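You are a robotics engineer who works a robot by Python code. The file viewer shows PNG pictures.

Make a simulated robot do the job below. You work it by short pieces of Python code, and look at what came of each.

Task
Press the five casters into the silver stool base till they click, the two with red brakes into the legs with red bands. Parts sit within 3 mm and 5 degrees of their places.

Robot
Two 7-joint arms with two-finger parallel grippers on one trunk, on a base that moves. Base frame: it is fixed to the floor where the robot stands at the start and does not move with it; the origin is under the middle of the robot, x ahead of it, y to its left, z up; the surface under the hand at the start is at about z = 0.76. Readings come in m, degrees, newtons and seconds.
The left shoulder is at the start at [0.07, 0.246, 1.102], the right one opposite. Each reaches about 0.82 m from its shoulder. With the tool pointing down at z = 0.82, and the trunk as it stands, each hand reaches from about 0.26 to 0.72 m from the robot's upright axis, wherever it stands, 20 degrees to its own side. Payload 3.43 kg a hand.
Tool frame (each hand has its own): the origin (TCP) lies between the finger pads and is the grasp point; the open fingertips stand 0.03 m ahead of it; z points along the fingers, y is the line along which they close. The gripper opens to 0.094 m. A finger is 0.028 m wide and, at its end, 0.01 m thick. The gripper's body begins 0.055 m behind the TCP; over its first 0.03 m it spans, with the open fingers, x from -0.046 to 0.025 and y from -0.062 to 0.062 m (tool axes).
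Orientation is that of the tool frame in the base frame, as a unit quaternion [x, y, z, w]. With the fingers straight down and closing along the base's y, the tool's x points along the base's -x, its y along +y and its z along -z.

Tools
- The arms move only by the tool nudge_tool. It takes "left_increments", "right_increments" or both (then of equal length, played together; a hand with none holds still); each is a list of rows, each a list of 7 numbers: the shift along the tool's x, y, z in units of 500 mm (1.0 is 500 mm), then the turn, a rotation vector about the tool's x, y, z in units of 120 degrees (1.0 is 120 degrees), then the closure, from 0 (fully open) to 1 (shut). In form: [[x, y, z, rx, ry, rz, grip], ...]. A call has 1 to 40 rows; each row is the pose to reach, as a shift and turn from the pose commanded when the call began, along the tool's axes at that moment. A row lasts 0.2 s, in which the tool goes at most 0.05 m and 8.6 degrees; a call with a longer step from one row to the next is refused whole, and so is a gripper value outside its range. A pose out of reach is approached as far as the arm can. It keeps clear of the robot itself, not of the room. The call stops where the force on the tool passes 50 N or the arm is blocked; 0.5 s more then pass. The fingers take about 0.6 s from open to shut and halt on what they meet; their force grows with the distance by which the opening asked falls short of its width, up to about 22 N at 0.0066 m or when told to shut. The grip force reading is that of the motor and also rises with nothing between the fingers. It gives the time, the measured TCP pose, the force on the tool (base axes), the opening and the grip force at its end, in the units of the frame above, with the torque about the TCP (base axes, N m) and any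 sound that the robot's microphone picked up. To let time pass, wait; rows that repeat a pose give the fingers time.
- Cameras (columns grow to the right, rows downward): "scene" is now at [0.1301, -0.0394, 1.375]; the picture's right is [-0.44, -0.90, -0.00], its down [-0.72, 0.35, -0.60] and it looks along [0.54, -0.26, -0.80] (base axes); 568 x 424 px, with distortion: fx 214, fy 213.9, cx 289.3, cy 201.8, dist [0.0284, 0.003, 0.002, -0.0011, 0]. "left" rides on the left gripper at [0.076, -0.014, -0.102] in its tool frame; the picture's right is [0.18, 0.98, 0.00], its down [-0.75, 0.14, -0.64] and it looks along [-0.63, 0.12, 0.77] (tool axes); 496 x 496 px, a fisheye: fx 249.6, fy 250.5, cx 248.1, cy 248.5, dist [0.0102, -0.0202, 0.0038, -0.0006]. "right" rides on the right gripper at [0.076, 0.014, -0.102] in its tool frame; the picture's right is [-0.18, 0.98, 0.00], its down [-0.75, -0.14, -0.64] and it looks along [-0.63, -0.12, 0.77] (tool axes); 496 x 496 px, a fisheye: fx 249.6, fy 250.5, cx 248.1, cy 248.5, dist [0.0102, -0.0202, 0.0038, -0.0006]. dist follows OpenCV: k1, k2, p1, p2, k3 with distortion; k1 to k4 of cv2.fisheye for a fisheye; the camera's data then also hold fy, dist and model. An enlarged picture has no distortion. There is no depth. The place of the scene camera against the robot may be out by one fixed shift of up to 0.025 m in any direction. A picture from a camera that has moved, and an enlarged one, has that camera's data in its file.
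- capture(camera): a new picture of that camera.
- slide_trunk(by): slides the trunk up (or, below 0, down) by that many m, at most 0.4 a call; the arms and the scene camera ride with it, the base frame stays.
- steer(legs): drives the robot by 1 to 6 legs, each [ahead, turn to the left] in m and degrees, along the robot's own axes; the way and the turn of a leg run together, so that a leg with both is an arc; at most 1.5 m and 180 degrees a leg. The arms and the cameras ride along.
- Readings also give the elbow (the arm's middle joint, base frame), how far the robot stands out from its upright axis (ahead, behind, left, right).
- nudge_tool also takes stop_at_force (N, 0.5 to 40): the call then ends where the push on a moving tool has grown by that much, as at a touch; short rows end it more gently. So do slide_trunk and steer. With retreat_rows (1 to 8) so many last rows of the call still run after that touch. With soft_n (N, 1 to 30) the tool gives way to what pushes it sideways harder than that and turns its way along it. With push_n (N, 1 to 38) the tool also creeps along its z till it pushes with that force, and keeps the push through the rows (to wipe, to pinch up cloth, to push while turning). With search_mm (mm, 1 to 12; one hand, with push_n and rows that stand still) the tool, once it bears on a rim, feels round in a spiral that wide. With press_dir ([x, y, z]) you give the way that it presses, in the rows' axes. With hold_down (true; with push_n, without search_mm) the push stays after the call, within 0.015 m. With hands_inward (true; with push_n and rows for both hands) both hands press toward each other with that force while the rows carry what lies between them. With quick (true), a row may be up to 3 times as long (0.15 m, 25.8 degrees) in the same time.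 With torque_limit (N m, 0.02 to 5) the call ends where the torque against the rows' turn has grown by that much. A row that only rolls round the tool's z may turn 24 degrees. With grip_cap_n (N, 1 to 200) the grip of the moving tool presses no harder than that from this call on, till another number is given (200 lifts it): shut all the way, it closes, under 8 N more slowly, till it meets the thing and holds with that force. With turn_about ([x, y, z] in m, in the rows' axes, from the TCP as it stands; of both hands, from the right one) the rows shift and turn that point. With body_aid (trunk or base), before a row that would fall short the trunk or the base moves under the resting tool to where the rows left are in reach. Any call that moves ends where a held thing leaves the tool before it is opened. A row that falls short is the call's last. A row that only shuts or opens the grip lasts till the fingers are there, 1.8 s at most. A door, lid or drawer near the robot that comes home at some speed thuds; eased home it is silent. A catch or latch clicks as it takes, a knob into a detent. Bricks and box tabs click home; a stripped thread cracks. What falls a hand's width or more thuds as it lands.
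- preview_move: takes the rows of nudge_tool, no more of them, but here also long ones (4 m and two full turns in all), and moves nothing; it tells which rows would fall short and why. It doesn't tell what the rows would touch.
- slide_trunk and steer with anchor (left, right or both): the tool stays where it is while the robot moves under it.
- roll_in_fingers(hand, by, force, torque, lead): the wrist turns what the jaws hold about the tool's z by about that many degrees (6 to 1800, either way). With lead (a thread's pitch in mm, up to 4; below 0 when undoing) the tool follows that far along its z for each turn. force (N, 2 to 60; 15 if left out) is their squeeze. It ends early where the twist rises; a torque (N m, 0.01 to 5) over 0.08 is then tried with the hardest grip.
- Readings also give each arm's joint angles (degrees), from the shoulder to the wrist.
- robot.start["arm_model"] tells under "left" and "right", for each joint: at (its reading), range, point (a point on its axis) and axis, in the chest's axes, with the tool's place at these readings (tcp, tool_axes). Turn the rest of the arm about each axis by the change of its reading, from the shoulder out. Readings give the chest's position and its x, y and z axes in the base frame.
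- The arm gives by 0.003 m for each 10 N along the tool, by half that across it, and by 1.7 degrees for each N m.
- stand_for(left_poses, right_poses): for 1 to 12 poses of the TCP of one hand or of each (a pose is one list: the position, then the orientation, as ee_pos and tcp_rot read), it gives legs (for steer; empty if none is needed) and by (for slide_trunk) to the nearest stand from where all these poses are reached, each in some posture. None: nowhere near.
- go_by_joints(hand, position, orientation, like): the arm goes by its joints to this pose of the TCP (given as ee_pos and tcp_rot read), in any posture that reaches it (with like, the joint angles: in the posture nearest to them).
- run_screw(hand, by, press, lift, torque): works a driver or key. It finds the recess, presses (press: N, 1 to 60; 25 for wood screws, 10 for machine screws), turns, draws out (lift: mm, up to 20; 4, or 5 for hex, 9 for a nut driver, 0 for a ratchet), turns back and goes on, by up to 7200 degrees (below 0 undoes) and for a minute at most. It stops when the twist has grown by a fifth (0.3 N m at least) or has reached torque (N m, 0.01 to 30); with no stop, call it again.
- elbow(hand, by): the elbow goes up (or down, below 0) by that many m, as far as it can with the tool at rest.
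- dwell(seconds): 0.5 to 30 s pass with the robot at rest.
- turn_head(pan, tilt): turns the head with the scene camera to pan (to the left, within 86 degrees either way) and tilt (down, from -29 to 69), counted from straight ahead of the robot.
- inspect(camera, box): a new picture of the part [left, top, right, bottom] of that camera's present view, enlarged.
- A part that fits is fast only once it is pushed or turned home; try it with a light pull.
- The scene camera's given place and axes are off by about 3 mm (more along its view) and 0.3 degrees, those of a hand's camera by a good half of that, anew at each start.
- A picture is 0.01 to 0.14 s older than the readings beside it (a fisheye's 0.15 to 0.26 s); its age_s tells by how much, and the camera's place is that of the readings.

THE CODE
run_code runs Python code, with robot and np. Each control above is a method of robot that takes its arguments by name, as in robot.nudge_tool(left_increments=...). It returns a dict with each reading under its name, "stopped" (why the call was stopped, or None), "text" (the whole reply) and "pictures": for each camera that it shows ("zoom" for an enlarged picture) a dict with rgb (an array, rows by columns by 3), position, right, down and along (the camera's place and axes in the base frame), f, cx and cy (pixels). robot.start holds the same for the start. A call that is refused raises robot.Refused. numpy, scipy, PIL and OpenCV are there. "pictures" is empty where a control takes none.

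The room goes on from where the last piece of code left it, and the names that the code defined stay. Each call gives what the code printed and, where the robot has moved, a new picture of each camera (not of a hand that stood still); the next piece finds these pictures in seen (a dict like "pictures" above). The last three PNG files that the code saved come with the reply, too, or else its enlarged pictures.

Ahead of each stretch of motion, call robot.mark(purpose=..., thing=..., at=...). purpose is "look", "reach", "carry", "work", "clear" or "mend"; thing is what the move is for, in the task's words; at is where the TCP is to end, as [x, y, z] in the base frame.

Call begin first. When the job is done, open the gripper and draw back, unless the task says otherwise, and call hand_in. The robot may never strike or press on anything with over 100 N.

Request:
begin()

```text
The code runs in /workdir/runs/start0.
time_s: 0.0
left_ee_pos: [0.4587, -0.0908, 1.1047]
left_tcp_rot: [0.001, 1.0, 0.0, 0.0]
left_force: [-0.3, -0.2, -0.6]
left_torque: [0.0, 0.01, 0.01]
left_width: 0.094
left_grip_force: 0.1
left_joint angles: [145.6, -11.9, 49.8, 68.6, 10.3, -96.5, 80.7]
left_elbow: [0.2438, 0.164, 1.3232]
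right_ee_pos: [0.2982, -0.4141, 1.0416]
right_tcp_rot: [-0.001, 1.0, 0.0, 0.001]
right_force: [-0.1, -0.7, -0.8]
right_torque: [-0.05, -0.01, -0.01]
right_width: 0.0938
right_grip_force: 0.1
right_joint angles: [114.6, 106.5, 94.5, 132.1, -10.1, -154.3, 93.9]
right_elbow: [0.0189, -0.532, 1.0813]
trunk travel left (down, up): [-0.682, 0.158]
robot x, y, heading: [-0.0026, -0.0008, -0.0]
stands out: [0.514, 0.272, 0.31, 0.597]
chest position: [-0.0003, -0.0016, 1.1033]
chest axes: [[1.0, 0.0, -0.0001], [0.0, 1.0, 0.0002], [0.0001, -0.0002, 1.0]]
head pan, tilt: [-26.0, 53.1]
at 0 s; pictures: scene, right, left
```

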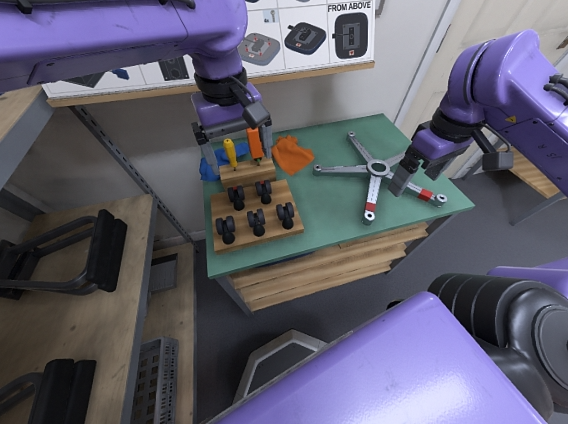

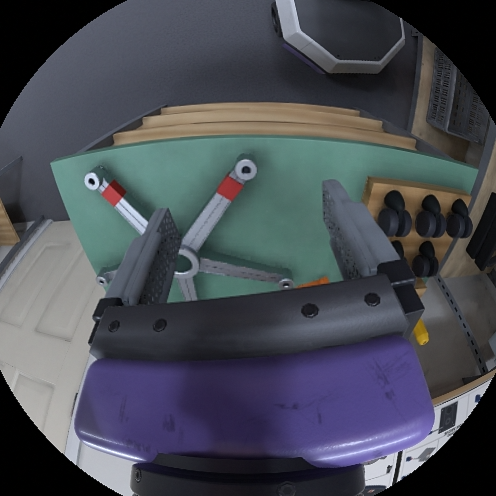

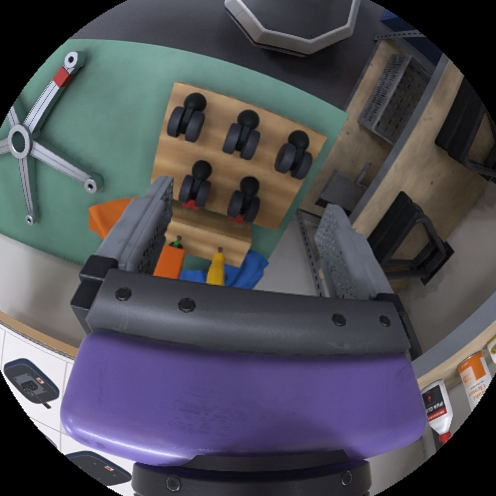

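```python
import numpy as np, json
from PIL import Image
s=robot.start
print(s.keys())
for k,v in s.items():
    if k not in('pictures','text'): print(k,v)
for k,p in s['pictures'].items():
    print(k,{a:b for a,b in p.items() if a!='rgb'})
z1=robot.inspect(camera='scene',box=[200,165,315,260])
z2=robot.inspect(camera='scene',box=[300,115,460,235])
z3=robot.inspect(camera='left',box=[150,70,330,250])
for z in (z1,z2,z3): print({a:b for a,b in z['pictures']['zoom'].items() if a!='rgb'}, z['pictures']['zoom']['rgb'].shape)
```

```text
dict_keys(['stopped', 'text', 'time_s', 'left_ee_pos', 'left_tcp_rot', 'left_force', 'left_torque', 'left_width', 'left_grip_force', 'left_joint angles', 'left_elbow', 'right_ee_pos', 'right_tcp_rot', 'right_force', 'right_torque', 'right_width', 'right_grip_force', 'right_joint angles', 'right_elbow', 'trunk travel left (down, up)', 'robot x, y, heading', 'stands out', 'chest position', 'chest axes', 'head pan, tilt', 'pictures', 'arm_model'])
stopped None
time_s 0.0
left_ee_pos [0.4587, -0.0908, 1.1047]
left_tcp_rot [0.001, 1.0, 0.0, 0.0]
left_force [-0.3, -0.2, -0.6]
left_torque [0.0, 0.01, 0.01]
left_width 0.094
left_grip_force 0.1
left_joint angles [145.6, -11.9, 49.8, 68.6, 10.3, -96.5, 80.7]
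left_elbow [0.2438, 0.164, 1.3232]
right_ee_pos [0.2982, -0.4141, 1.0416]
right_tcp_rot [-0.001, 1.0, 0.0, 0.001]
right_force [-0.1, -0.7, -0.8]
right_torque [-0.05, -0.01, -0.01]
right_width 0.0938
right_grip_force 0.1
right_joint angles [114.6, 106.5, 94.5, 132.1, -10.1, -154.3, 93.9]
right_elbow [0.0189, -0.532, 1.0813]
trunk travel left (down, up) [-0.682, 0.158]
robot x, y, heading [-0.0026, -0.0008, -0.0]
stands out [0.514, 0.272, 0.31, 0.597]
chest position [-0.0003, -0.0016, 1.1033]
chest axes [[1.0, 0.0, -0.0001], [0.0, 1.0, 0.0002], [0.0001, -0.0002, 1.0]]
head pan, tilt [-26.0, 53.1]
arm_model {'left': {'at': [145.65, -11.91, 49.83, 68.57, 10.25, -96.5, 80.72], 'range': [[-66.0, 170.0], [-23.0, 147.0], [-147.0, 147.0], [2.0, 144.0], [-164.0, 164.0], [-164.0, 164.0], [-172.0, 172.0]], 'point': [[0.0699, 0.1773, 0.0], [0.0699, 0.2465, 0.0], [0.1178, 0.2286, 0.0702], [0.2429, 0.1647, 0.2193], [0.3191, 0.0845, 0.2293], [0.4589, -0.0909, 0.1919], [0.4589, -0.091, 0.1369]], 'axis': [[0.0, -1.0, 0.0002], [-0.8257, 0.0001, 0.5642], [-0.552, 0.2062, -0.8079], [0.706, 0.6311, -0.3214], [-0.6146, 0.7715, 0.1646], [-0.8548, -0.1393, 0.4999], [-0.0004, 0.0006, 1.0]], 'slides': [False, False, False, False, False, False, False], 'tcp': [0.459, -0.0911, 0.0019], 'tool_axes': [[-1.0, 0.0, -0.0004], [0.0, 1.0, -0.0006], [0.0004, -0.0006, -1.0]]}, 'right': {'at': [114.57, 106.47, 94.5, 132.08, -10.14, -154.27, 93.95], 'range': [[-66.0, 170.0], [-23.0, 147.0], [-147.0, 147.0], [2.0, 144.0], [-164.0, 164.0], [-164.0, 164.0], [-172.0, 172.0]], 'point': [[0.0699, -0.1768, 0.0001], [0.0699, -0.246, 0.0001], [0.0475, -0.3293, -0.0101], [0.02, -0.5321, -0.02], [0.116, -0.5124, 0.0324], [0.2965, -0.414, 0.1295], [0.2967, -0.414, 0.0745]], 'axis': [[0.0, -1.0, 0.0002], [0.4159, -0.0002,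 -0.9094], [-0.2579, -0.959, -0.1177], [-0.4831, 0.0225, 0.8753], [0.7939, 0.4329, 0.427], [0.8651, 0.06, -0.4979], [0.0027, -0.0009, -1.0]], 'slides': [False, False, False, False, False, False, False], 'tcp': [0.297, -0.4142, -0.0605], 'tool_axes': [[-1.0, -0.001, -0.0026], [-0.001, 1.0, -0.0009], [0.0027, -0.0009, -1.0]]}}
scene {'position': array([ 0.1301, -0.0394,  1.375 ]), 'right': array([-4.385e-01, -8.987e-01, -2.000e-04]), 'down': array([-0.7192,  0.351 , -0.5996]), 'along': array([ 0.539 , -0.2628, -0.8003]), 'f': 214.0, 'cx': 289.3, 'cy': 201.8, 'fy': 213.9, 'dist': array([ 0.0284,  0.003 ,  0.002 , -0.0011,  0.    ]), 'model': 'radial', 'age_s': 0.028}
right {'position': array([ 0.2207, -0.4018,  1.1441]), 'right': array([ 1.828e-01,  9.831e-01, -7.000e-04]), 'down': array([ 0.7523, -0.1394,  0.6439]), 'along': array([ 0.6329, -0.1183, -0.7651]), 'f': 249.6, 'cx': 248.1, 'cy': 248.5, 'fy': 250.5, 'dist': array([ 0.0102, -0.0202,  0.0038, -0.0006]), 'model': 'fisheye', 'age_s': 0.184}
left {'position': array([ 0.3822, -0.1071,  1.2076]), 'right': array([-1.842e-01,  9.829e-01, -8.000e-04]), 'down': array([0.7532, 0.1416, 0.6423]), 'along': array([ 0.6314,  0.1177, -0.7665]), 'f': 249.6, 'cx': 248.1, 'cy': 248.5, 'fy': 250.5, 'dist': array([ 0.0102, -0.0202,  0.0038, -0.0006]), 'model': 'fisheye', 'age_s': 0.188}
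{'position': array([ 0.1301, -0.0394,  1.375 ]), 'right': array([-4.385e-01, -8.987e-01, -2.000e-04]), 'down': array([-0.7192,  0.351 , -0.5996]), 'along': array([ 0.539 , -0.2628, -0.8003]), 'f': 950.1, 'cx': 423.9, 'cy': 163.4, 'age_s': 0.028} (421, 568, 3)
{'position': array([ 0.1301, -0.0394,  1.375 ]), 'right': array([-4.385e-01, -8.987e-01, -2.000e-04]), 'down': array([-0.7192,  0.351 , -0.5996]), 'along': array([ 0.539 , -0.2628, -0.8003]), 'f': 752.4, 'cx': -30.3, 'cy': 304.5, 'age_s': 0.028} (421, 568, 3)
{'position': array([ 0.3822, -0.1071,  1.2076]), 'right': array([-1.842e-01,  9.829e-01, -8.000e-04]), 'down': array([0.7532, 0.1416, 0.6423]), 'along': array([ 0.6314,  0.1177, -0.7665]), 'f': 530.5, 'cx': 272.9, 'cy': 492.5, 'age_s': 0.188} (496, 496, 3)
at 0 s; pictures: 002_zoom.png, 003_zoom.png, 004_zoom.png
```

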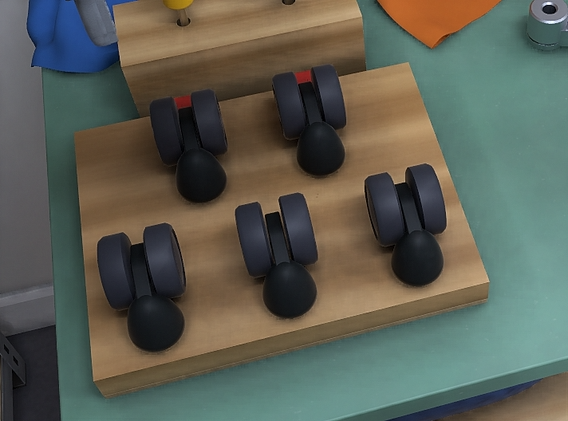

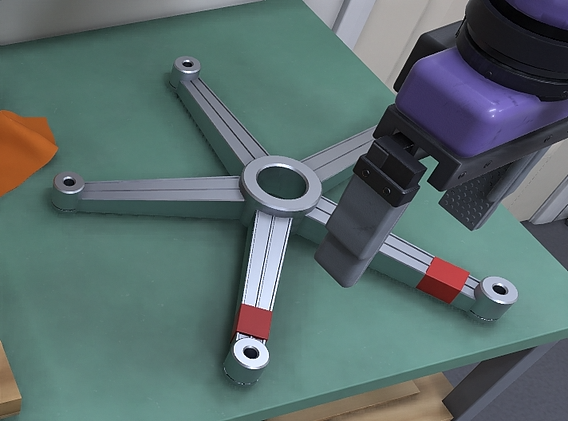

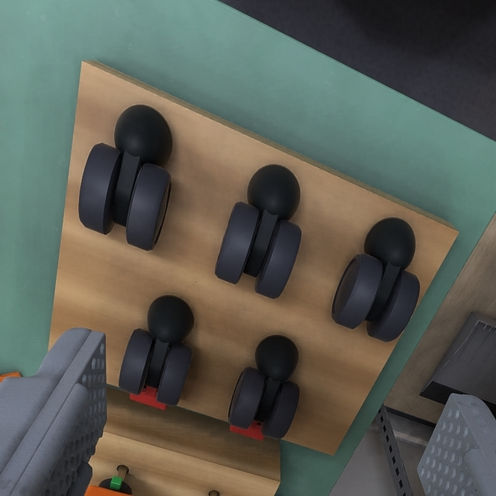

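```python
import cv2
from scipy.spatial.transform import Rotation as Rot
from scipy.optimize import least_squares
def Rcam(p): return np.array([p['right'],p['down'],p['along']],float)
def Kof(p): return np.array([[p['f'],0,p['cx']],[0,p.get('fy',p['f']),p['cy']],[0,0,1.]])
def ray(p,u,v):
    m=p.get('model')
    pt=np.array([[[u,v]]],float)
    if m=='fisheye': x,y=cv2.fisheye.undistortPoints(pt,Kof(p),np.array(p['dist'],float)).ravel()
    elif m=='radial': x,y=cv2.undistortPoints(pt,Kof(p),np.array(p['dist'],float)).ravel()
    else: x,y=(u-p['cx'])/p['f'],(v-p['cy'])/p.get('fy',p['f'])
    d=Rcam(p).T@np.array([x,y,1.]); return np.array(p['position'],float),d/np.linalg.norm(d)
def proj(p,P):
    P=np.atleast_2d(np.array(P,float)); c=(P-np.array(p['position']))@Rcam(p).T
    m=p.get('model')
    if m=='fisheye': uv,_=cv2.fisheye.projectPoints(c.reshape(-1,1,3),np.zeros(3),np.zeros(3),Kof(p),np.array(p['dist'],float)); return uv.reshape(-1,2)
    if m=='radial': uv,_=cv2.projectPoints(c.reshape(-1,1,3),np.zeros(3),np.zeros(3),Kof(p),np.array(p['dist'],float)); return uv.reshape(-1,2)
    return np.c_[p['f']*c[:,0]/c[:,2]+p['cx'],p.get('fy',p['f'])*c[:,1]/c[:,2]+p['cy']]
def onz(p,u,v,z):
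    o,d=ray(p,u,v); return o+d*(z-o[2])/d[2]
def tri(obs):
    A=np.zeros((3,3));b=np.zeros(3);rs=[ray(*o) for o in obs]
    for o,d in rs:
        M=np.eye(3)-np.outer(d,d);A+=M;b+=M@o
    P=np.linalg.solve(A,b)
    return P,[float(np.linalg.norm(np.cross(P-o,d))) for o,d in rs]
def zoom(cam,box):
    return robot.inspect(camera=cam,box=[int(round(b)) for b in box])['pictures']['zoom']
def save(p,name,sc=1):
    a=p['rgb'] if isinstance(p,dict) else p
    im=Image.fromarray(np.asarray(a,np.uint8))
    if sc!=1: im=im.resize((int(im.width*sc),int(im.height*sc)),Image.LANCZOS)
    im.save(name)
np.set_printoptions(precision=4,suppress=True)
Z1,Z2,Z3=[z['pictures']['zoom'] for z in (z1,z2,z3)]
ZL=zoom('left',[0,40,130,240]); ZR=zoom('right',[70,140,310,310])
ZW=zoom('scene',[40,0,380,110])
save(ZL,'a.png',2);save(ZR,'b.png',2);save(ZW,'c.png',2)
```

```text
at 0 s; pictures: a.png, b.png, c.png
```

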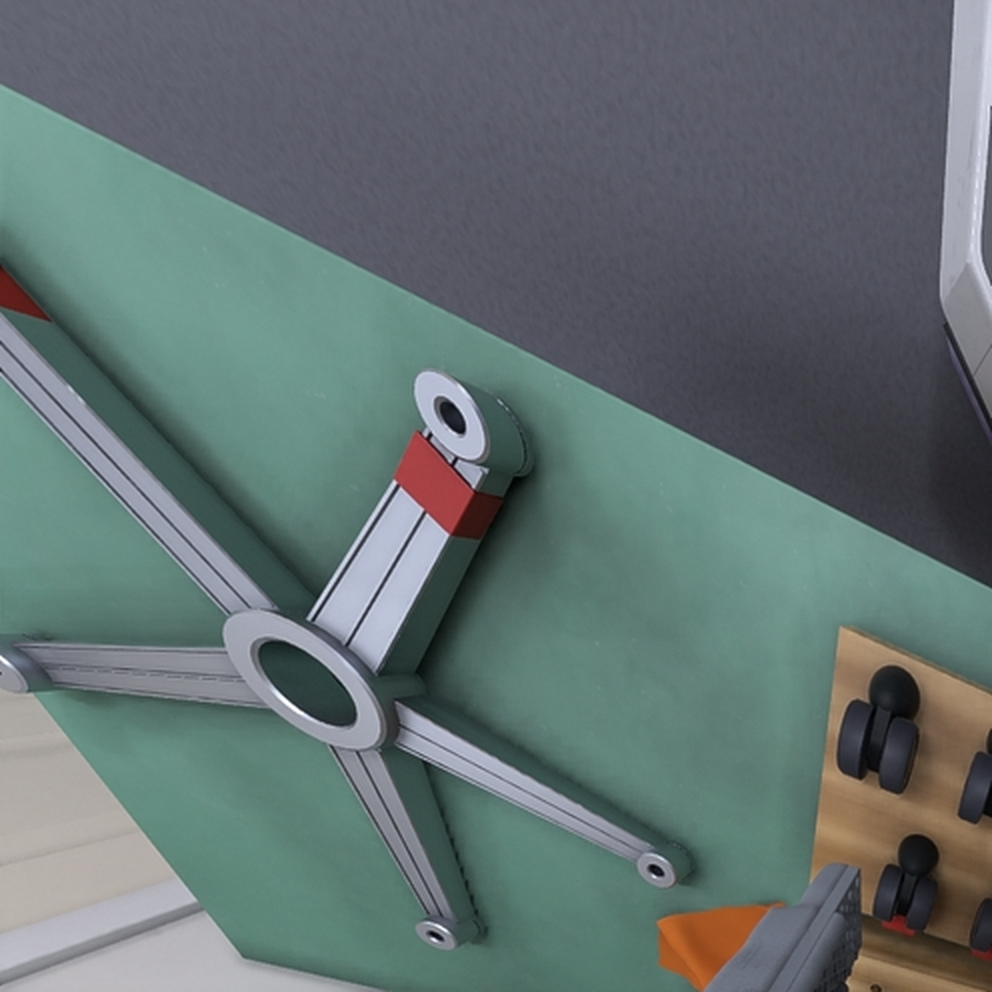

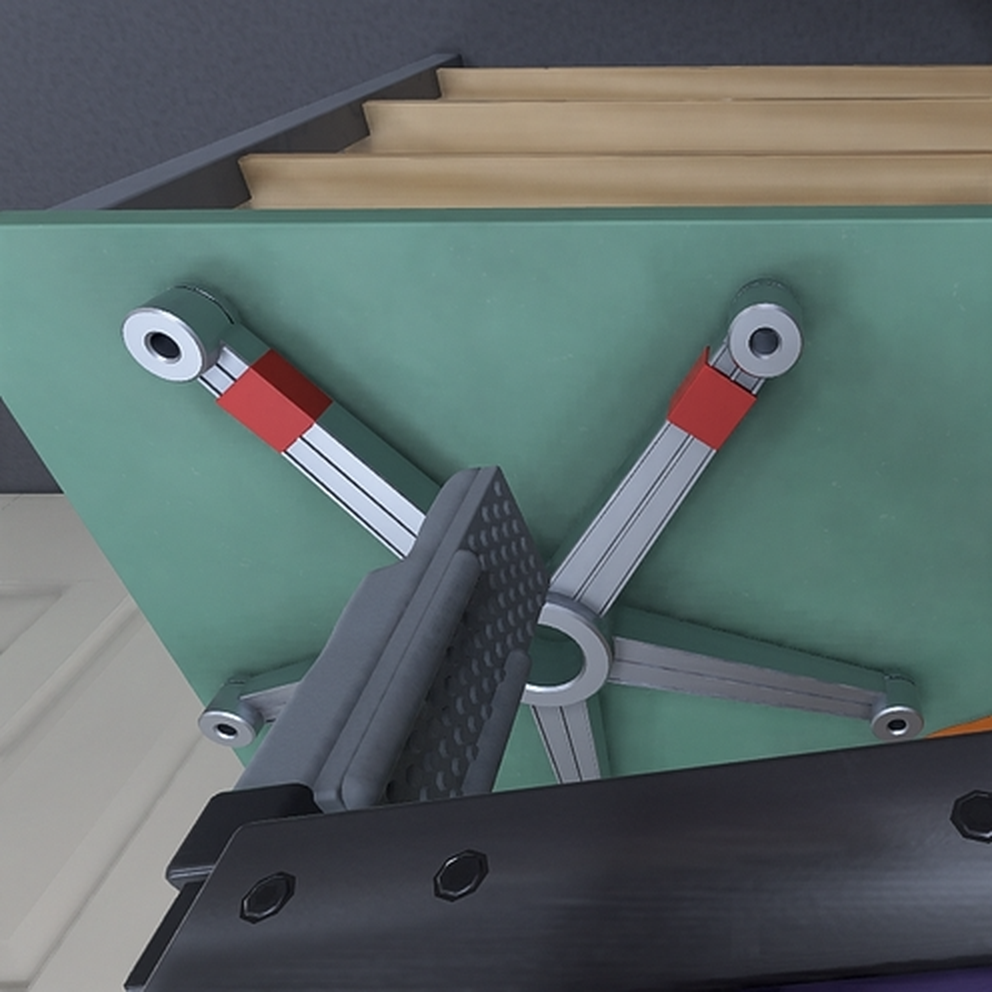

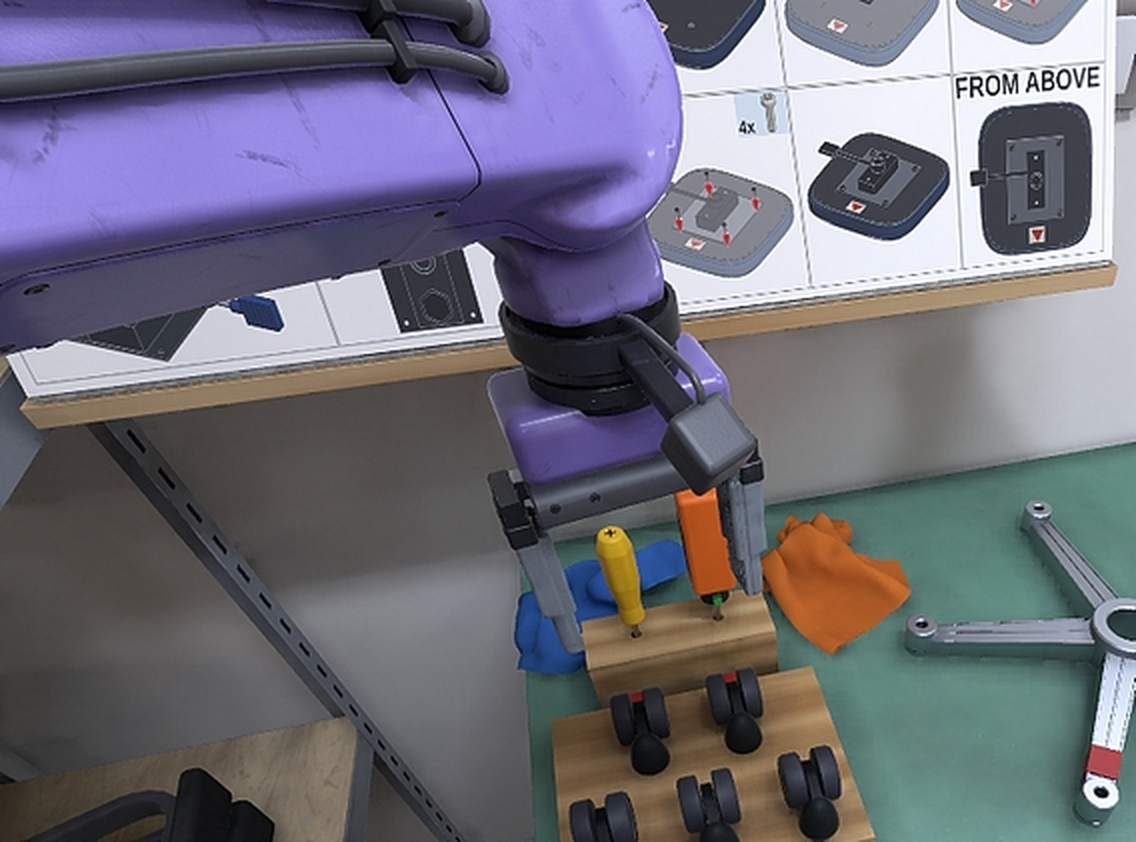

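```python
h=lambda u,v:((u+.5)/2-.5,(v+.5)/2-.5)
obs={'R1':[(Z2,250.5,352.5),(ZL,*h(451,415)),(ZR,*h(764,341))],
'R2':[(Z2,499,290.5),(ZR,*h(163,345))],
'A':[(Z2,68,181.5),(ZL,*h(656,869)),(ZR,*h(897,724))],
'B':[(Z2,187,64),(ZL,*h(436,935))],
'hub':[(Z2,281,181),(ZL,*h(304,682))]}
for k,o in obs.items():
    print(k,tri(o))
    if len(o)==3: print('  hands only',tri(o[1:]))
print(onz(ZR,*h(225,729),0.80))
for n,o in {'c1':[(Z1,417,257),(Z3,143,133)],'c2':[(Z1,290,289),(Z3,273,190)],'c3':[(Z1,156,322),(Z3,390,242)],'c4':[(Z1,321,148),(Z3,170,317)],'c5':[(Z1,201,175),(Z3,277,356)],
 'k1':[(Z1,489,282),(Z3,82,61)],'k2':[(Z1,94,381),(Z3,458,232)],'k3':[(Z1,75,133),(Z3,333,455)]}.items(): print(n,tri(o))
```

```text
R1 (array([ 0.3565, -0.4308,  0.7983]), [0.0037774198832970745, 0.004152974627179437, 0.0014391149246674715])
  hands only (array([ 0.3574, -0.43  ,  0.795 ]), [0.0021957070297597306, 0.0021957070297597657])
R2 (array([ 0.3022, -0.6666,  0.8259]), [0.002357768392966555, 0.0023577683929665904])
A (array([ 0.6184, -0.395 ,  0.7978]), [0.00407990156629728, 0.0038744400807040396, 0.0005004498377583743])
  hands only (array([ 0.6189, -0.3943,  0.7948]), [0.0017221462446682843, 0.0017221462446684404])
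B (array([ 0.742 , -0.6441,  0.7899]), [0.0042287431392425785, 0.004228743139242594])
hub (array([ 0.5115, -0.5942,  0.8068]), [0.004261689720368509, 0.004261689720368626])
[ 0.5426 -0.8136  0.8   ]
c1 (array([ 0.4356, -0.1805,  0.8184]), [0.0024726695961661115, 0.002472669596166045])
c2 (array([ 0.4515, -0.0953,  0.8168]), [0.0011026198402447488, 0.0011026198402447269])
c3 (array([ 0.4688, -0.0086,  0.8132]), [0.0001724030428522401, 0.00017240304285226293])
c4 (array([ 0.5426, -0.1553,  0.8305]), [0.0020956622845399683, 0.0020956622845399752])
c5 (array([ 0.5601, -0.0713,  0.827 ]), [0.0005479924033842601, 0.0005479924033842483])
k1 (array([ 0.4094, -0.2233,  0.7919]), [0.002871563702512763, 0.0028715637025128185])
k2 (array([0.4572, 0.0417, 0.7936]), [0.0008590972107830834, 0.0008590972107831128])
k3 (array([0.6593, 0.0017, 0.8036]), [0.00021219722097507064, 0.00021219722097524251])
at 0 s; pictures: none, as the robot has not moved
```

```python
C1s=zoom('scene',[268,198,304,234]); C1l=zoom('left',[158,85,218,145]); C1r=zoom('right',[365,183,425,243])
save(C1s,'a.png',2);save(C1l,'b.png',2);save(C1r,'c.png',2)
for z in (C1s,C1l,C1r): print({a:b for a,b in z.items() if a!='rgb'})
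```

```text
{'position': array([ 0.1301, -0.0394,  1.375 ]), 'right': array([-0.4385, -0.8987, -0.0002]), 'down': array([-0.7192,  0.351 , -0.5996]), 'along': array([ 0.539 , -0.2628, -0.8003]), 'f': 2502.2, 'cx': 322.5, 'cy': 44.7, 'age_s': 0.028}
{'position': array([ 0.3822, -0.1071,  1.2076]), 'right': array([-0.1842,  0.9829, -0.0008]), 'down': array([0.7532, 0.1416, 0.6423]), 'along': array([ 0.6314,  0.1177, -0.7665]), 'f': 1346.1, 'cx': 635.2, 'cy': 1088.8, 'age_s': 0.188}
{'position': array([ 0.2207, -0.4018,  1.1441]), 'right': array([ 0.1828,  0.9831, -0.0007]), 'down': array([ 0.7523, -0.1394,  0.6439]), 'along': array([ 0.6329, -0.1183, -0.7651]), 'f': 1308.8, 'cx': -661.3, 'cy': 476.5, 'age_s': 0.184}
at 0 s; pictures: a.png, b.png, c.png
```

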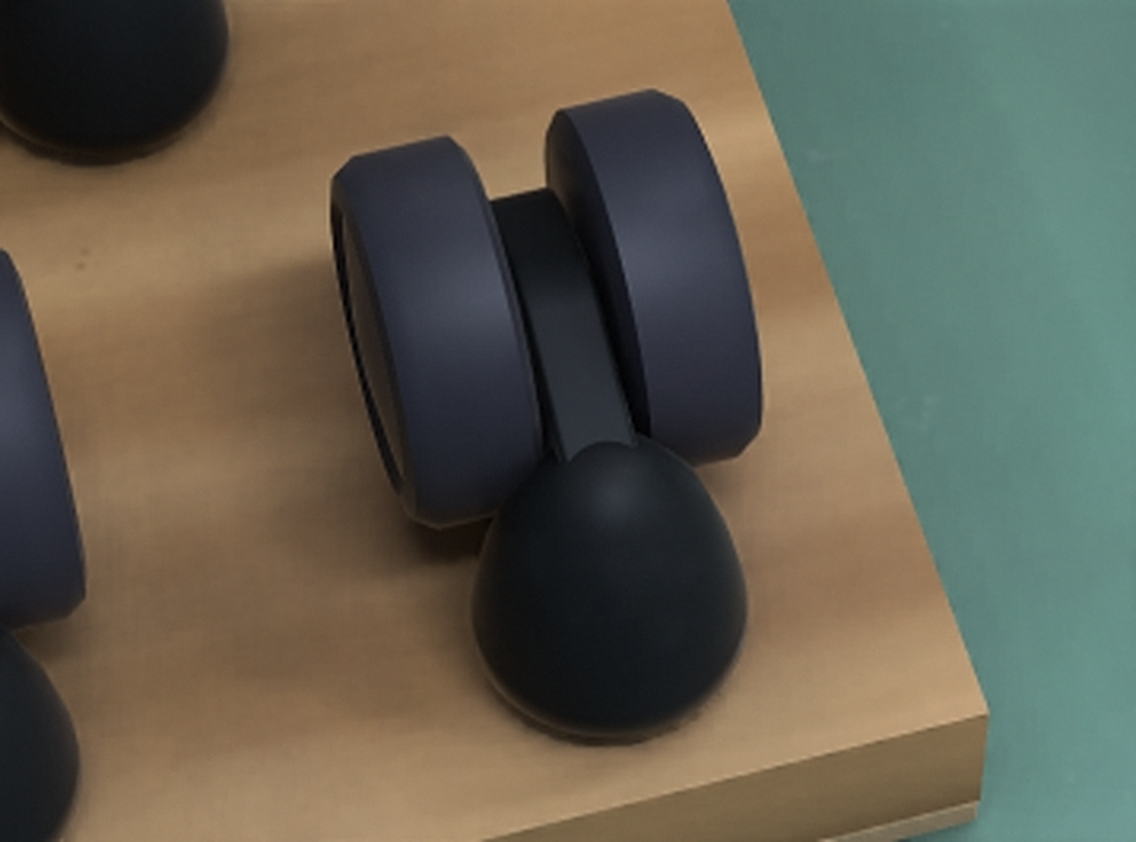

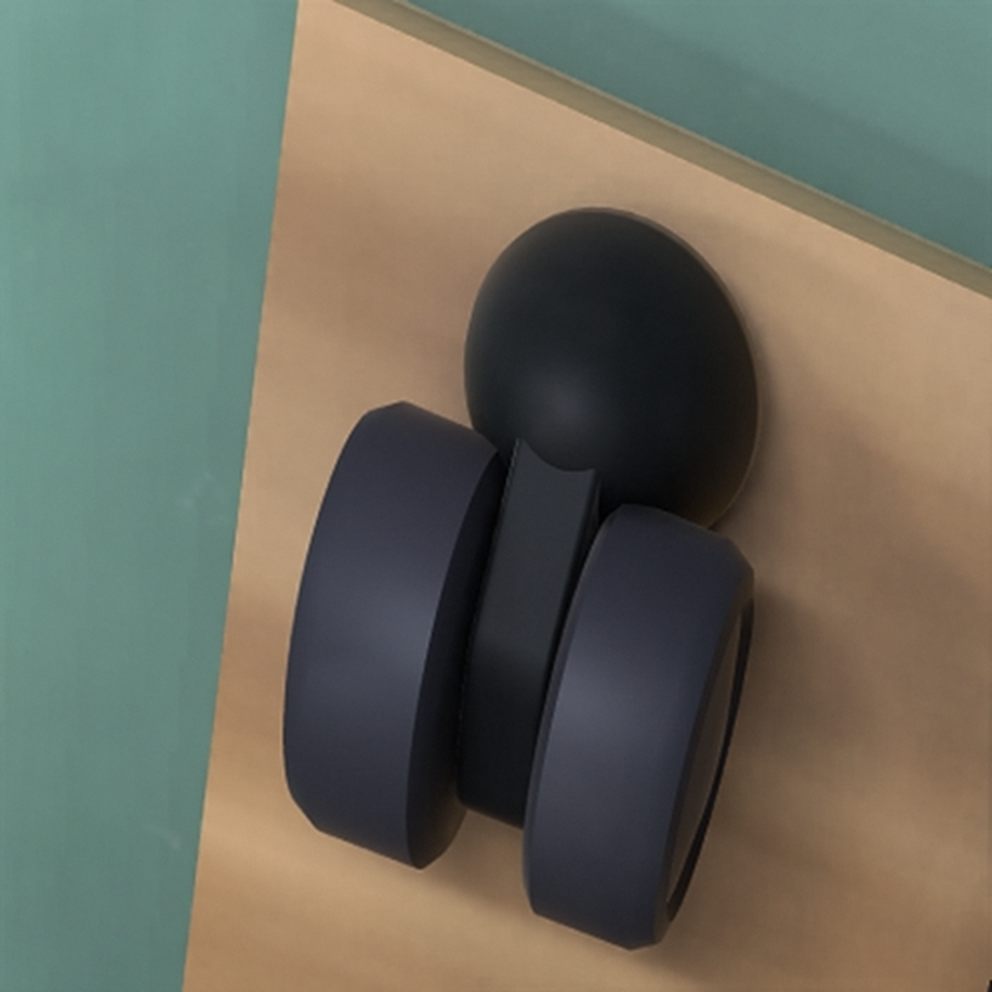

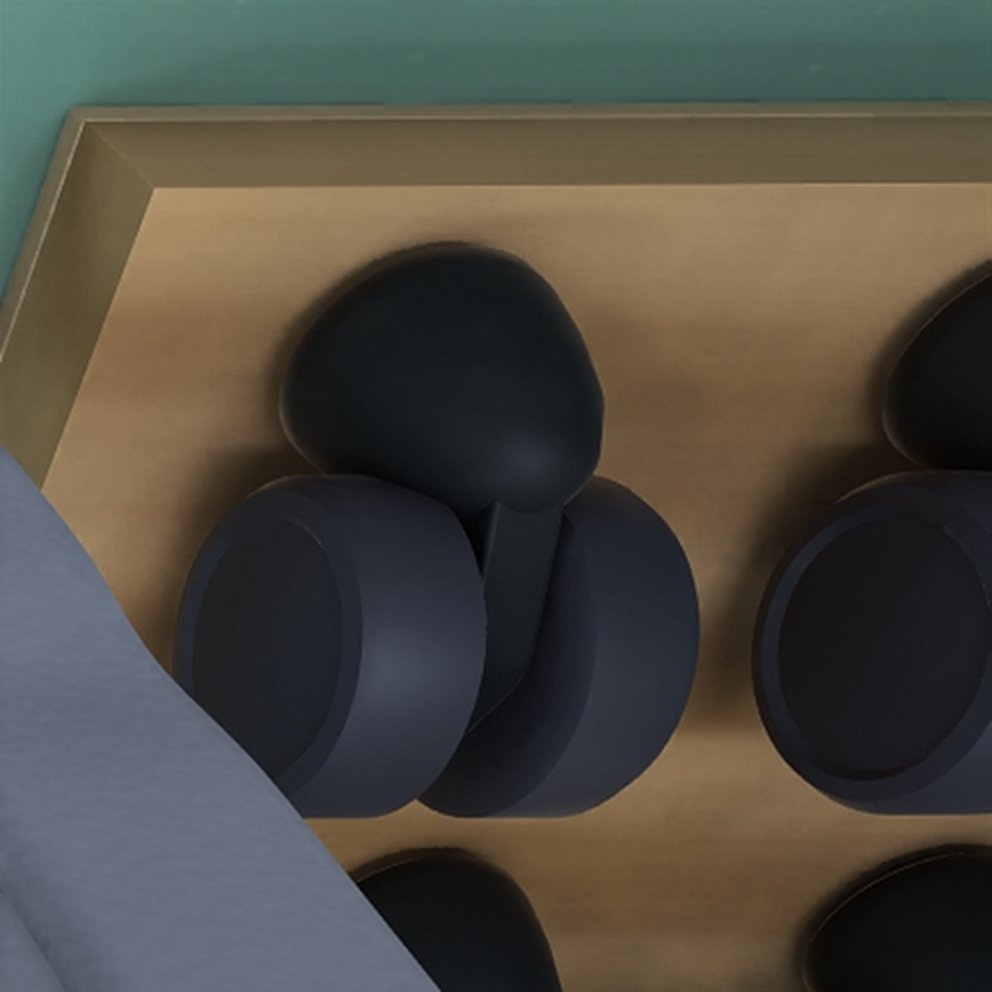

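```python
cur=dict(robot.start['pictures'])
def zoomat(cam,P,half=30,pic=None):
    p=pic or cur[cam]
    u,v=proj(p,P)[0]; H,W=p['rgb'].shape[:2]
    b=[max(0,u-half),max(0,v-half),min(W-1,u+half),min(H-1,v+half)]
    return zoom(cam,b)
def rectify(p,C,half=0.03,n=400,ex=(0,-1,0),ey=(-1,0,0)):
    t=(np.arange(n)-(n-1)/2)/n*2*half
    P=np.array(C)+t[None,:,None]*np.array(ex,float)+t[:,None,None]*np.array(ey,float)
    uv=proj(p,P.reshape(-1,3)).reshape(n,n,2).astype(np.float32)
    return cv2.remap(np.asarray(p['rgb'],np.uint8),uv[...,0],uv[...,1],cv2.INTER_CUBIC),P
S0={'R1':[0.357,-0.43,0.797],'R2':[0.308,-0.691,0.797],'C':[0.545,-0.817,0.797],'B':[0.737,-0.635,0.797],'A':[0.619,-0.394,0.797]}
views=[('R1','scene'),('R1','left'),('R1','right'),('R2','scene'),('R2','right'),('C','right'),('A','scene'),('A','left'),('A','right'),('B','scene'),('B','left')]
ZS={}
tiles=[]
for k,c in views:
    ZS[k,c]=zoomat(c,S0[k],22)
    im,_=rectify(ZS[k,c],S0[k],0.033,330); im=im.copy()
    cv2.putText(im,k+' '+c,(4,16),0,0.5,(255,255,0),1)
    tiles.append(im)
tiles.append(np.zeros_like(tiles[0]))
save(np.vstack([np.hstack(tiles[i:i+3]) for i in range(0,12,3)]),'a.png')
```

```text
at 0 s; pictures: a.png
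```

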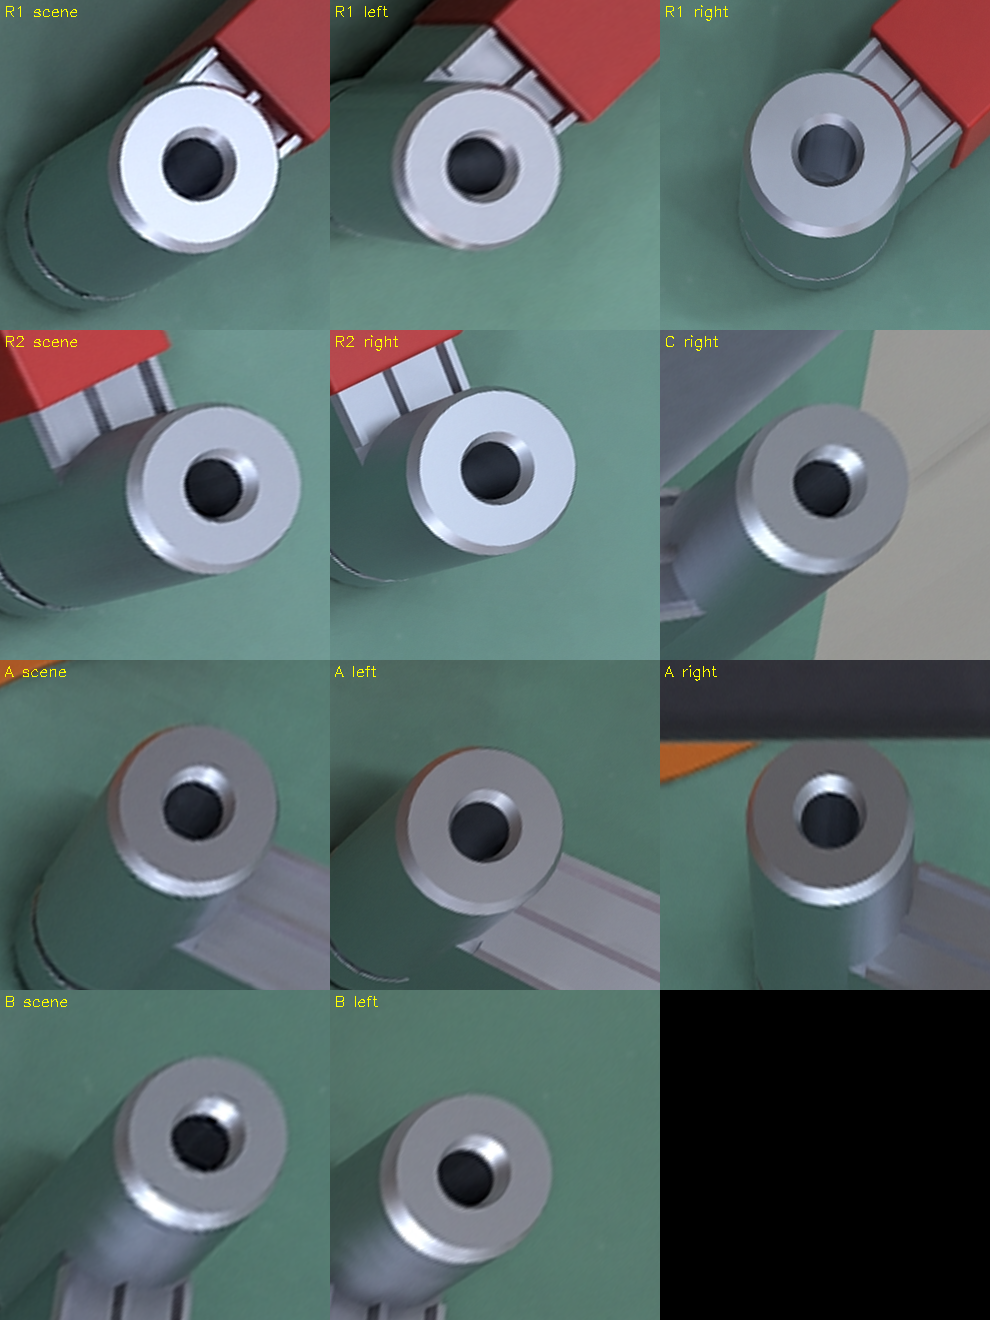

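```python
from scipy.ndimage import map_coordinates, gaussian_filter
from scipy.optimize import minimize
def fit_socket(p,C,half=0.033,n=330,arc=None):
    im,P=rectify(p,C,half,n); g=gaussian_filter(im.astype(float),(0.8,0.8,0)); px=2*half/n
    gr=g.mean(2); sm=gaussian_filter(gr,0.003/px)-gaussian_filter(gr,0.009/px)
    yy,xx=np.mgrid[:n,:n]; sm[np.hypot(xx-n/2,yy-n/2)>0.018/px]=1e3
    y0,x0=np.unravel_index(sm.argmin(),sm.shape)
    th=np.linspace(0,2*np.pi,120,endpoint=False)
    def edge(x,y,r):
        s=0
        for ch in range(3):
            a=map_coordinates(g[...,ch],[y+(r+1)*np.sin(th),x+(r+1)*np.cos(th)],order=1)
            b=map_coordinates(g[...,ch],[y+(r-1)*np.sin(th),x+(r-1)*np.cos(th)],order=1)
            s=s+(a-b)**2
        return np.mean(s**0.25)
    f=lambda q:-(edge(q[0],q[1],q[2]*0.0072/px)+edge(q[0],q[1],q[2]*0.0155/px))
    best=min(([x0+a,y0+b,1.0] for a in range(-12,13,2) for b in range(-12,13,2)),key=f)
    r=minimize(f,best,method='Nelder-Mead',options=dict(initial_simplex=np.array(best)+np.array([[0,0,0],[1,0,0],[0,1,0],[0,0,.01]]),xatol=.01))
    x,y,sc=r.x
    W=np.array([map_coordinates(P[...,i],[[y],[x]],order=1)[0] for i in range(3)])
    im=im.copy()
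    for rr in (0.0072,0.0155): cv2.circle(im,(int(x*16),int(y*16)),int(sc*rr/px*16),(255,255,0),1,cv2.LINE_AA,4)
    return W,sc,im
OB=[];tiles=[]
for k,c in views:
    W,sc,im=fit_socket(ZS[k,c],S0[k]); tiles.append(im); print(k,c,W,round(sc,3))
    OB.append((k,c,ZS[k,c],*proj(ZS[k,c],W)[0]))
tiles.append(np.zeros_like(tiles[0]))
save(np.vstack([np.hstack(tiles[i:i+4]) for i in range(0,12,4)]),'a.png')
OB+=[('k1','scene',C1s,*h(989,712)),('k1','right',C1r,*h(154,187)),('k1','left',Z3,82,61),
('ra','scene',C1s,*h(567,462)),('ra','left',C1l,*h(596,469)),('ra','right',C1r,*h(562,508)),
('rb','scene',C1s,*h(637,445)),('rb','left',C1l,*h(521,440)),('rb','right',C1r,*h(500,503)),
('k2','scene',Z1,94,381),('k2','left',Z3,458,232),('k3','scene',Z1,75,133),('k3','left',Z3,333,455)]
pn=['k1','k2','k3','ra','rb']; cams=['scene','left','right']; order=['R1','R2','C','B','A']
def unpack(x):
    pts={k:np.array([x[0]+x[3]*np.cos(x[4]+i*2*np.pi/5),x[1]+x[3]*np.sin(x[4]+i*2*np.pi/5),x[2]]) for i,k in enumerate(order)}
    for i,k in enumerate(pn): pts[k]=x[5+3*i:8+3*i]
    cs={c:x[20+6*i:26+6*i] for i,c in enumerate(cams)}
    return pts,cs
def res(x):
    pts,cs=unpack(x);r=[]
    for k,c,p,u,v in OB:
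        o,d=ray(p,u,v); o=o+cs[c][:3]; d=Rot.from_rotvec(cs[c][3:]).apply(d)
        r+=list(np.cross(pts[k]-o,d)/(0.0005 if k[0]=='k' else 0.0002))
    for c in cams:
        r+=list(cs[c][:3]/(0.015 if c=='scene' else 0.002))+list(cs[c][3:]/np.radians(0.3 if c=='scene' else 0.2))
    return np.array(r)
x0=np.r_[0.512,-0.594,0.797,0.225,np.radians(134),0.41,-0.22,0.79,0.457,0.04,0.79,0.66,0,0.79,0.44,-0.175,0.84,0.44,-0.185,0.84,np.zeros(18)]
r=least_squares(res,x0); pts,cs=unpack(r.x)
print(r.x[:5],r.cost,np.sqrt(np.diag(np.linalg.inv(r.jac.T@r.jac)))[:5]); 
for k,v in pts.items(): print(k,v)
for c in cams: print(c,cs[c][:3],np.degrees(cs[c][3:]))
```

```text
R1 scene [ 0.3571 -0.4369  0.797 ] 1.018
R1 left [ 0.3566 -0.4275  0.797 ] 1.002
R1 right [ 0.3599 -0.4306  0.797 ] 1.001
R2 scene [ 0.3098 -0.7023  0.797 ] 1.02
R2 right [ 0.3133 -0.6915  0.797 ] 1.005
C right [ 0.5477 -0.8181  0.797 ] 1.009
A scene [ 0.6232 -0.4007  0.797 ] 1.014
A left [ 0.6187 -0.3921  0.797 ] 1.001
A right [ 0.6217 -0.395   0.797 ] 1.001
B scene [ 0.7409 -0.6436  0.797 ] 1.021
B left [ 0.7336 -0.6309  0.797 ] 1.003
[ 0.5145 -0.591   0.7958  0.2254  2.3346] 7.951147710467496 [0.0025 0.0032 0.0036 0.0019 0.0022]
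R1 [ 0.3586 -0.4282  0.7958]
R2 [ 0.3115 -0.6889  0.7958]
C [ 0.5449 -0.8143  0.7958]
B [ 0.7363 -0.631   0.7958]
A [ 0.6211 -0.3924  0.7958]
k1 [ 0.4115 -0.2212  0.789 ]
k2 [0.46   0.0445 0.7884]
k3 [0.6712 0.0061 0.7884]
ra [ 0.4484 -0.1778  0.8289]
rb [ 0.4466 -0.1866  0.829 ]
scene [ 0.0048  0.0014 -0.0065] [ 0.2428  0.0523 -0.0022]
left [ 0.0014 -0.0008 -0.0001] [ 0.087  -0.0169  0.087 ]
right [-0.0015  0.0008  0.0002] [0.2778 0.0555 0.0167]
at 0 s; pictures: a.png
```

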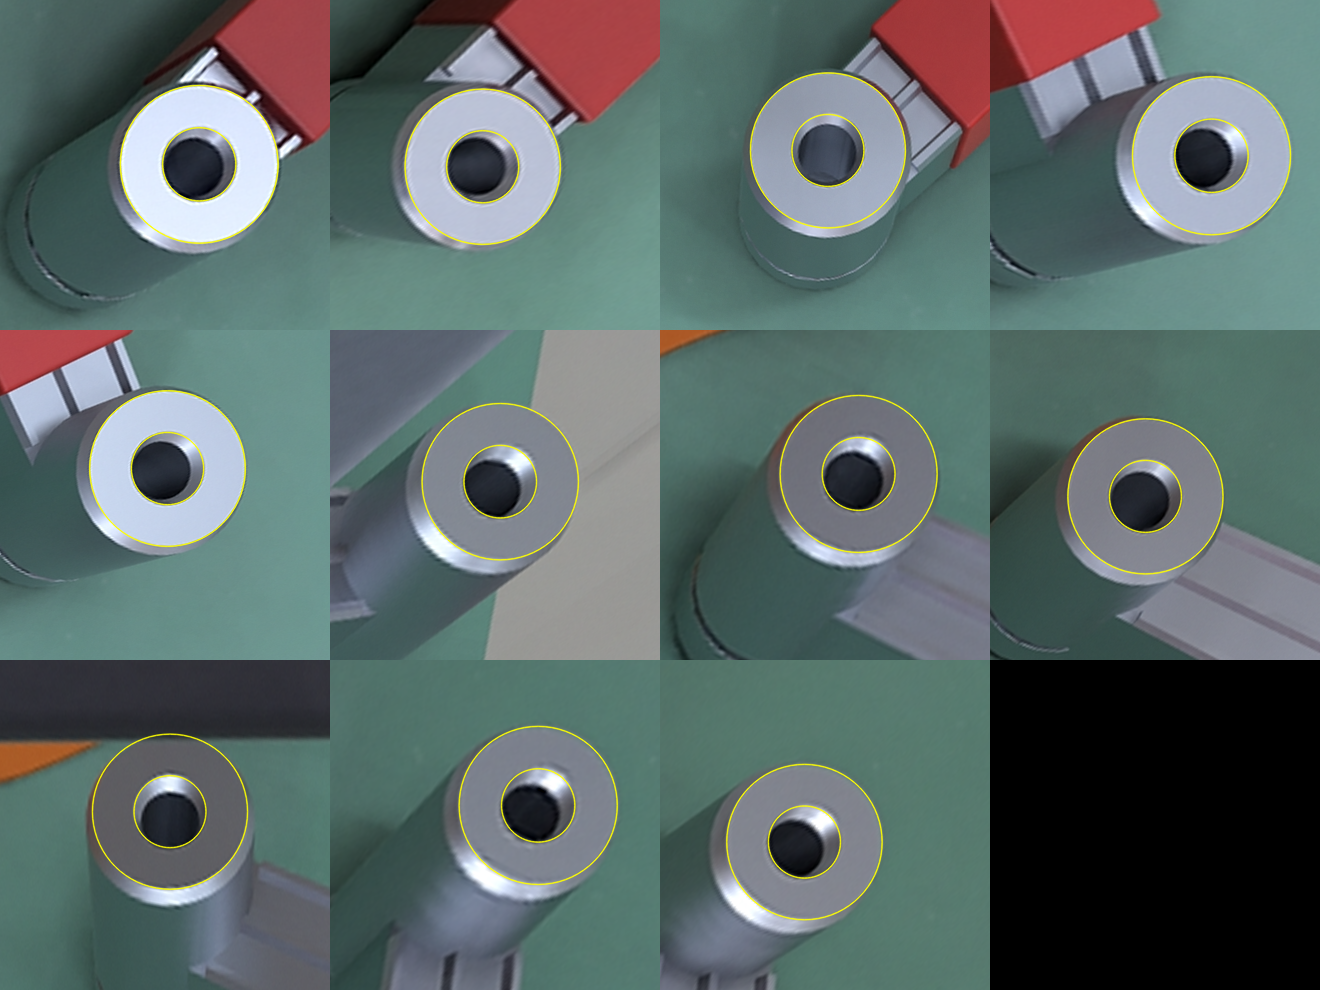

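```python
CORR={}
for c in cams:
    R=Rcam(robot.start['pictures'][c]); CORR[c]=np.r_[R@cs[c][:3],R@cs[c][3:]]
def fix(p,c,corr=None):
    k=CORR[c] if corr is None else corr
    R=Rcam(p); q=dict(p); q['position']=np.array(p['position'])+R.T@k[:3]
    Rn=Rot.from_rotvec(R.T@k[3:]).apply(R); q['right'],q['down'],q['along']=Rn
    return q
V={'s':fix(C1s,'scene'),'l':fix(C1l,'left'),'r':fix(C1r,'right')}
TH=np.linspace(0,2*np.pi,721)
def circles(g):
    d,hz,R,y0,y1,y2,R2,rd,zd=g
    w=lambda r,y:np.c_[d+r*np.cos(TH),np.full_like(TH,y),hz+r*np.sin(TH)]
    return {'-i':w(R,-y0),'+i':w(R,y0),'-t':w(R,-y1),'+t':w(R,y1),'-o':w(R2,-y2),'+o':w(R2,y2),'d':np.c_[rd*np.cos(TH),rd*np.sin(TH),np.full_like(TH,zd)]}
man={('l','-i'):[(502,455),(470,510),(439,600),(419,690),(407,780),(418,868),(447,830)],('l','-t'):[(403,401),(320,830)],('l','-o'):[(368,412),(293,800)],
('l','+i'):[(622,505),(533,912),(523,860),(540,720),(577,580)],('l','+t'):[(730,540),(632,950)],('l','+o'):[(752,570),(657,942)],
('l','d'):[(600,209),(680,240),(735,310),(758,410),(738,490),(520,240)],
('s','-i'):[(563,110),(600,195),(630,300),(648,400),(546,160)],('s','-t'):[(652,89),(741,456)],('s','-o'):[(683,103),(760,425)],('s','+i'):[(448,136),(490,210),(522,320),(541,420)],
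('s','+t'):[(352,157),(440,528)],('s','+o'):[(333,182),(412,512),(390,350)],('s','d'):[(473,610),(510,695),(600,735),(700,695),(747,610)],
('r','-o'):[(176,665),(205,560),(280,494),(345,550),(360,630),(345,720),(310,780)],('r','-i'):[(440,495),(478,560),(486,630),(468,730),(420,797)],
('r','+i'):[(585,560),(596,630),(575,730),(520,800),(440,810)],('r','+t'):[(610,478),(570,816)],('r','d'):[(283,400),(310,320),(380,262),(300,450)]}
def place(pose,pts):
    return Rot.from_euler('z',pose[3]).apply(pts)+pose[:3]
def pd(uv,pt):
    a=uv[:-1];b=uv[1:];t=np.clip(((pt-a)*(b-a)).sum(1)/(((b-a)**2).sum(1)+1e-12),0,1)
    return np.linalg.norm(a+t[:,None]*(b-a)-pt,axis=1).min()
def res2(x):
    C=circles(x[3:]);pose=np.r_[x[:2],0.7887,x[2]];r=[]
    for (v,c),L in man.items():
        uv=proj(V[v],place(pose,C[c]))
        r+=[pd(uv,np.array(h(*q))) for q in L]
    return np.array(r)
r2=least_squares(res2,[0.44,-0.181,-0.18,0.035,0.033,0.025,0.006,0.021,0.023,0.023,0.018,0.005],loss='soft_l1',x_scale=0.001)
print(r2.x,np.degrees(r2.x[2]),np.abs(r2.fun).mean(),np.abs(r2.fun).max())
G=r2.x[3:]; pose1=np.r_[r2.x[:2],0.7887,r2.x[2]]
def overlay(p,curves,sc=2,gam=0.6):
    im=cv2.resize((255*(np.asarray(p['rgb'])/255.)**gam).astype(np.uint8),None,fx=sc,fy=sc,interpolation=cv2.INTER_CUBIC)
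    for c in curves:
        uv=(proj(p,c)+.5)*sc-.5
        for q in uv[::8]:
            if np.all(np.abs(q)<1e4): cv2.circle(im,(int(q[0]*16),int(q[1]*16)),12,(255,255,0),-1,cv2.LINE_AA,4)
    return im
for v,n in zip('slr','abc'): save(overlay(V[v],[place(pose1,c) for c in circles(G).values()]),n+'.png')
```

```text
[ 0.4441 -0.1817 -0.18    0.0313  0.034   0.0249  0.0073  0.0205  0.0233
  0.0226  0.018   0.005 ] -10.314787667666709 1.0463291888216015 5.189200751271644
at 0 s; pictures: a.png, b.png, c.png
```

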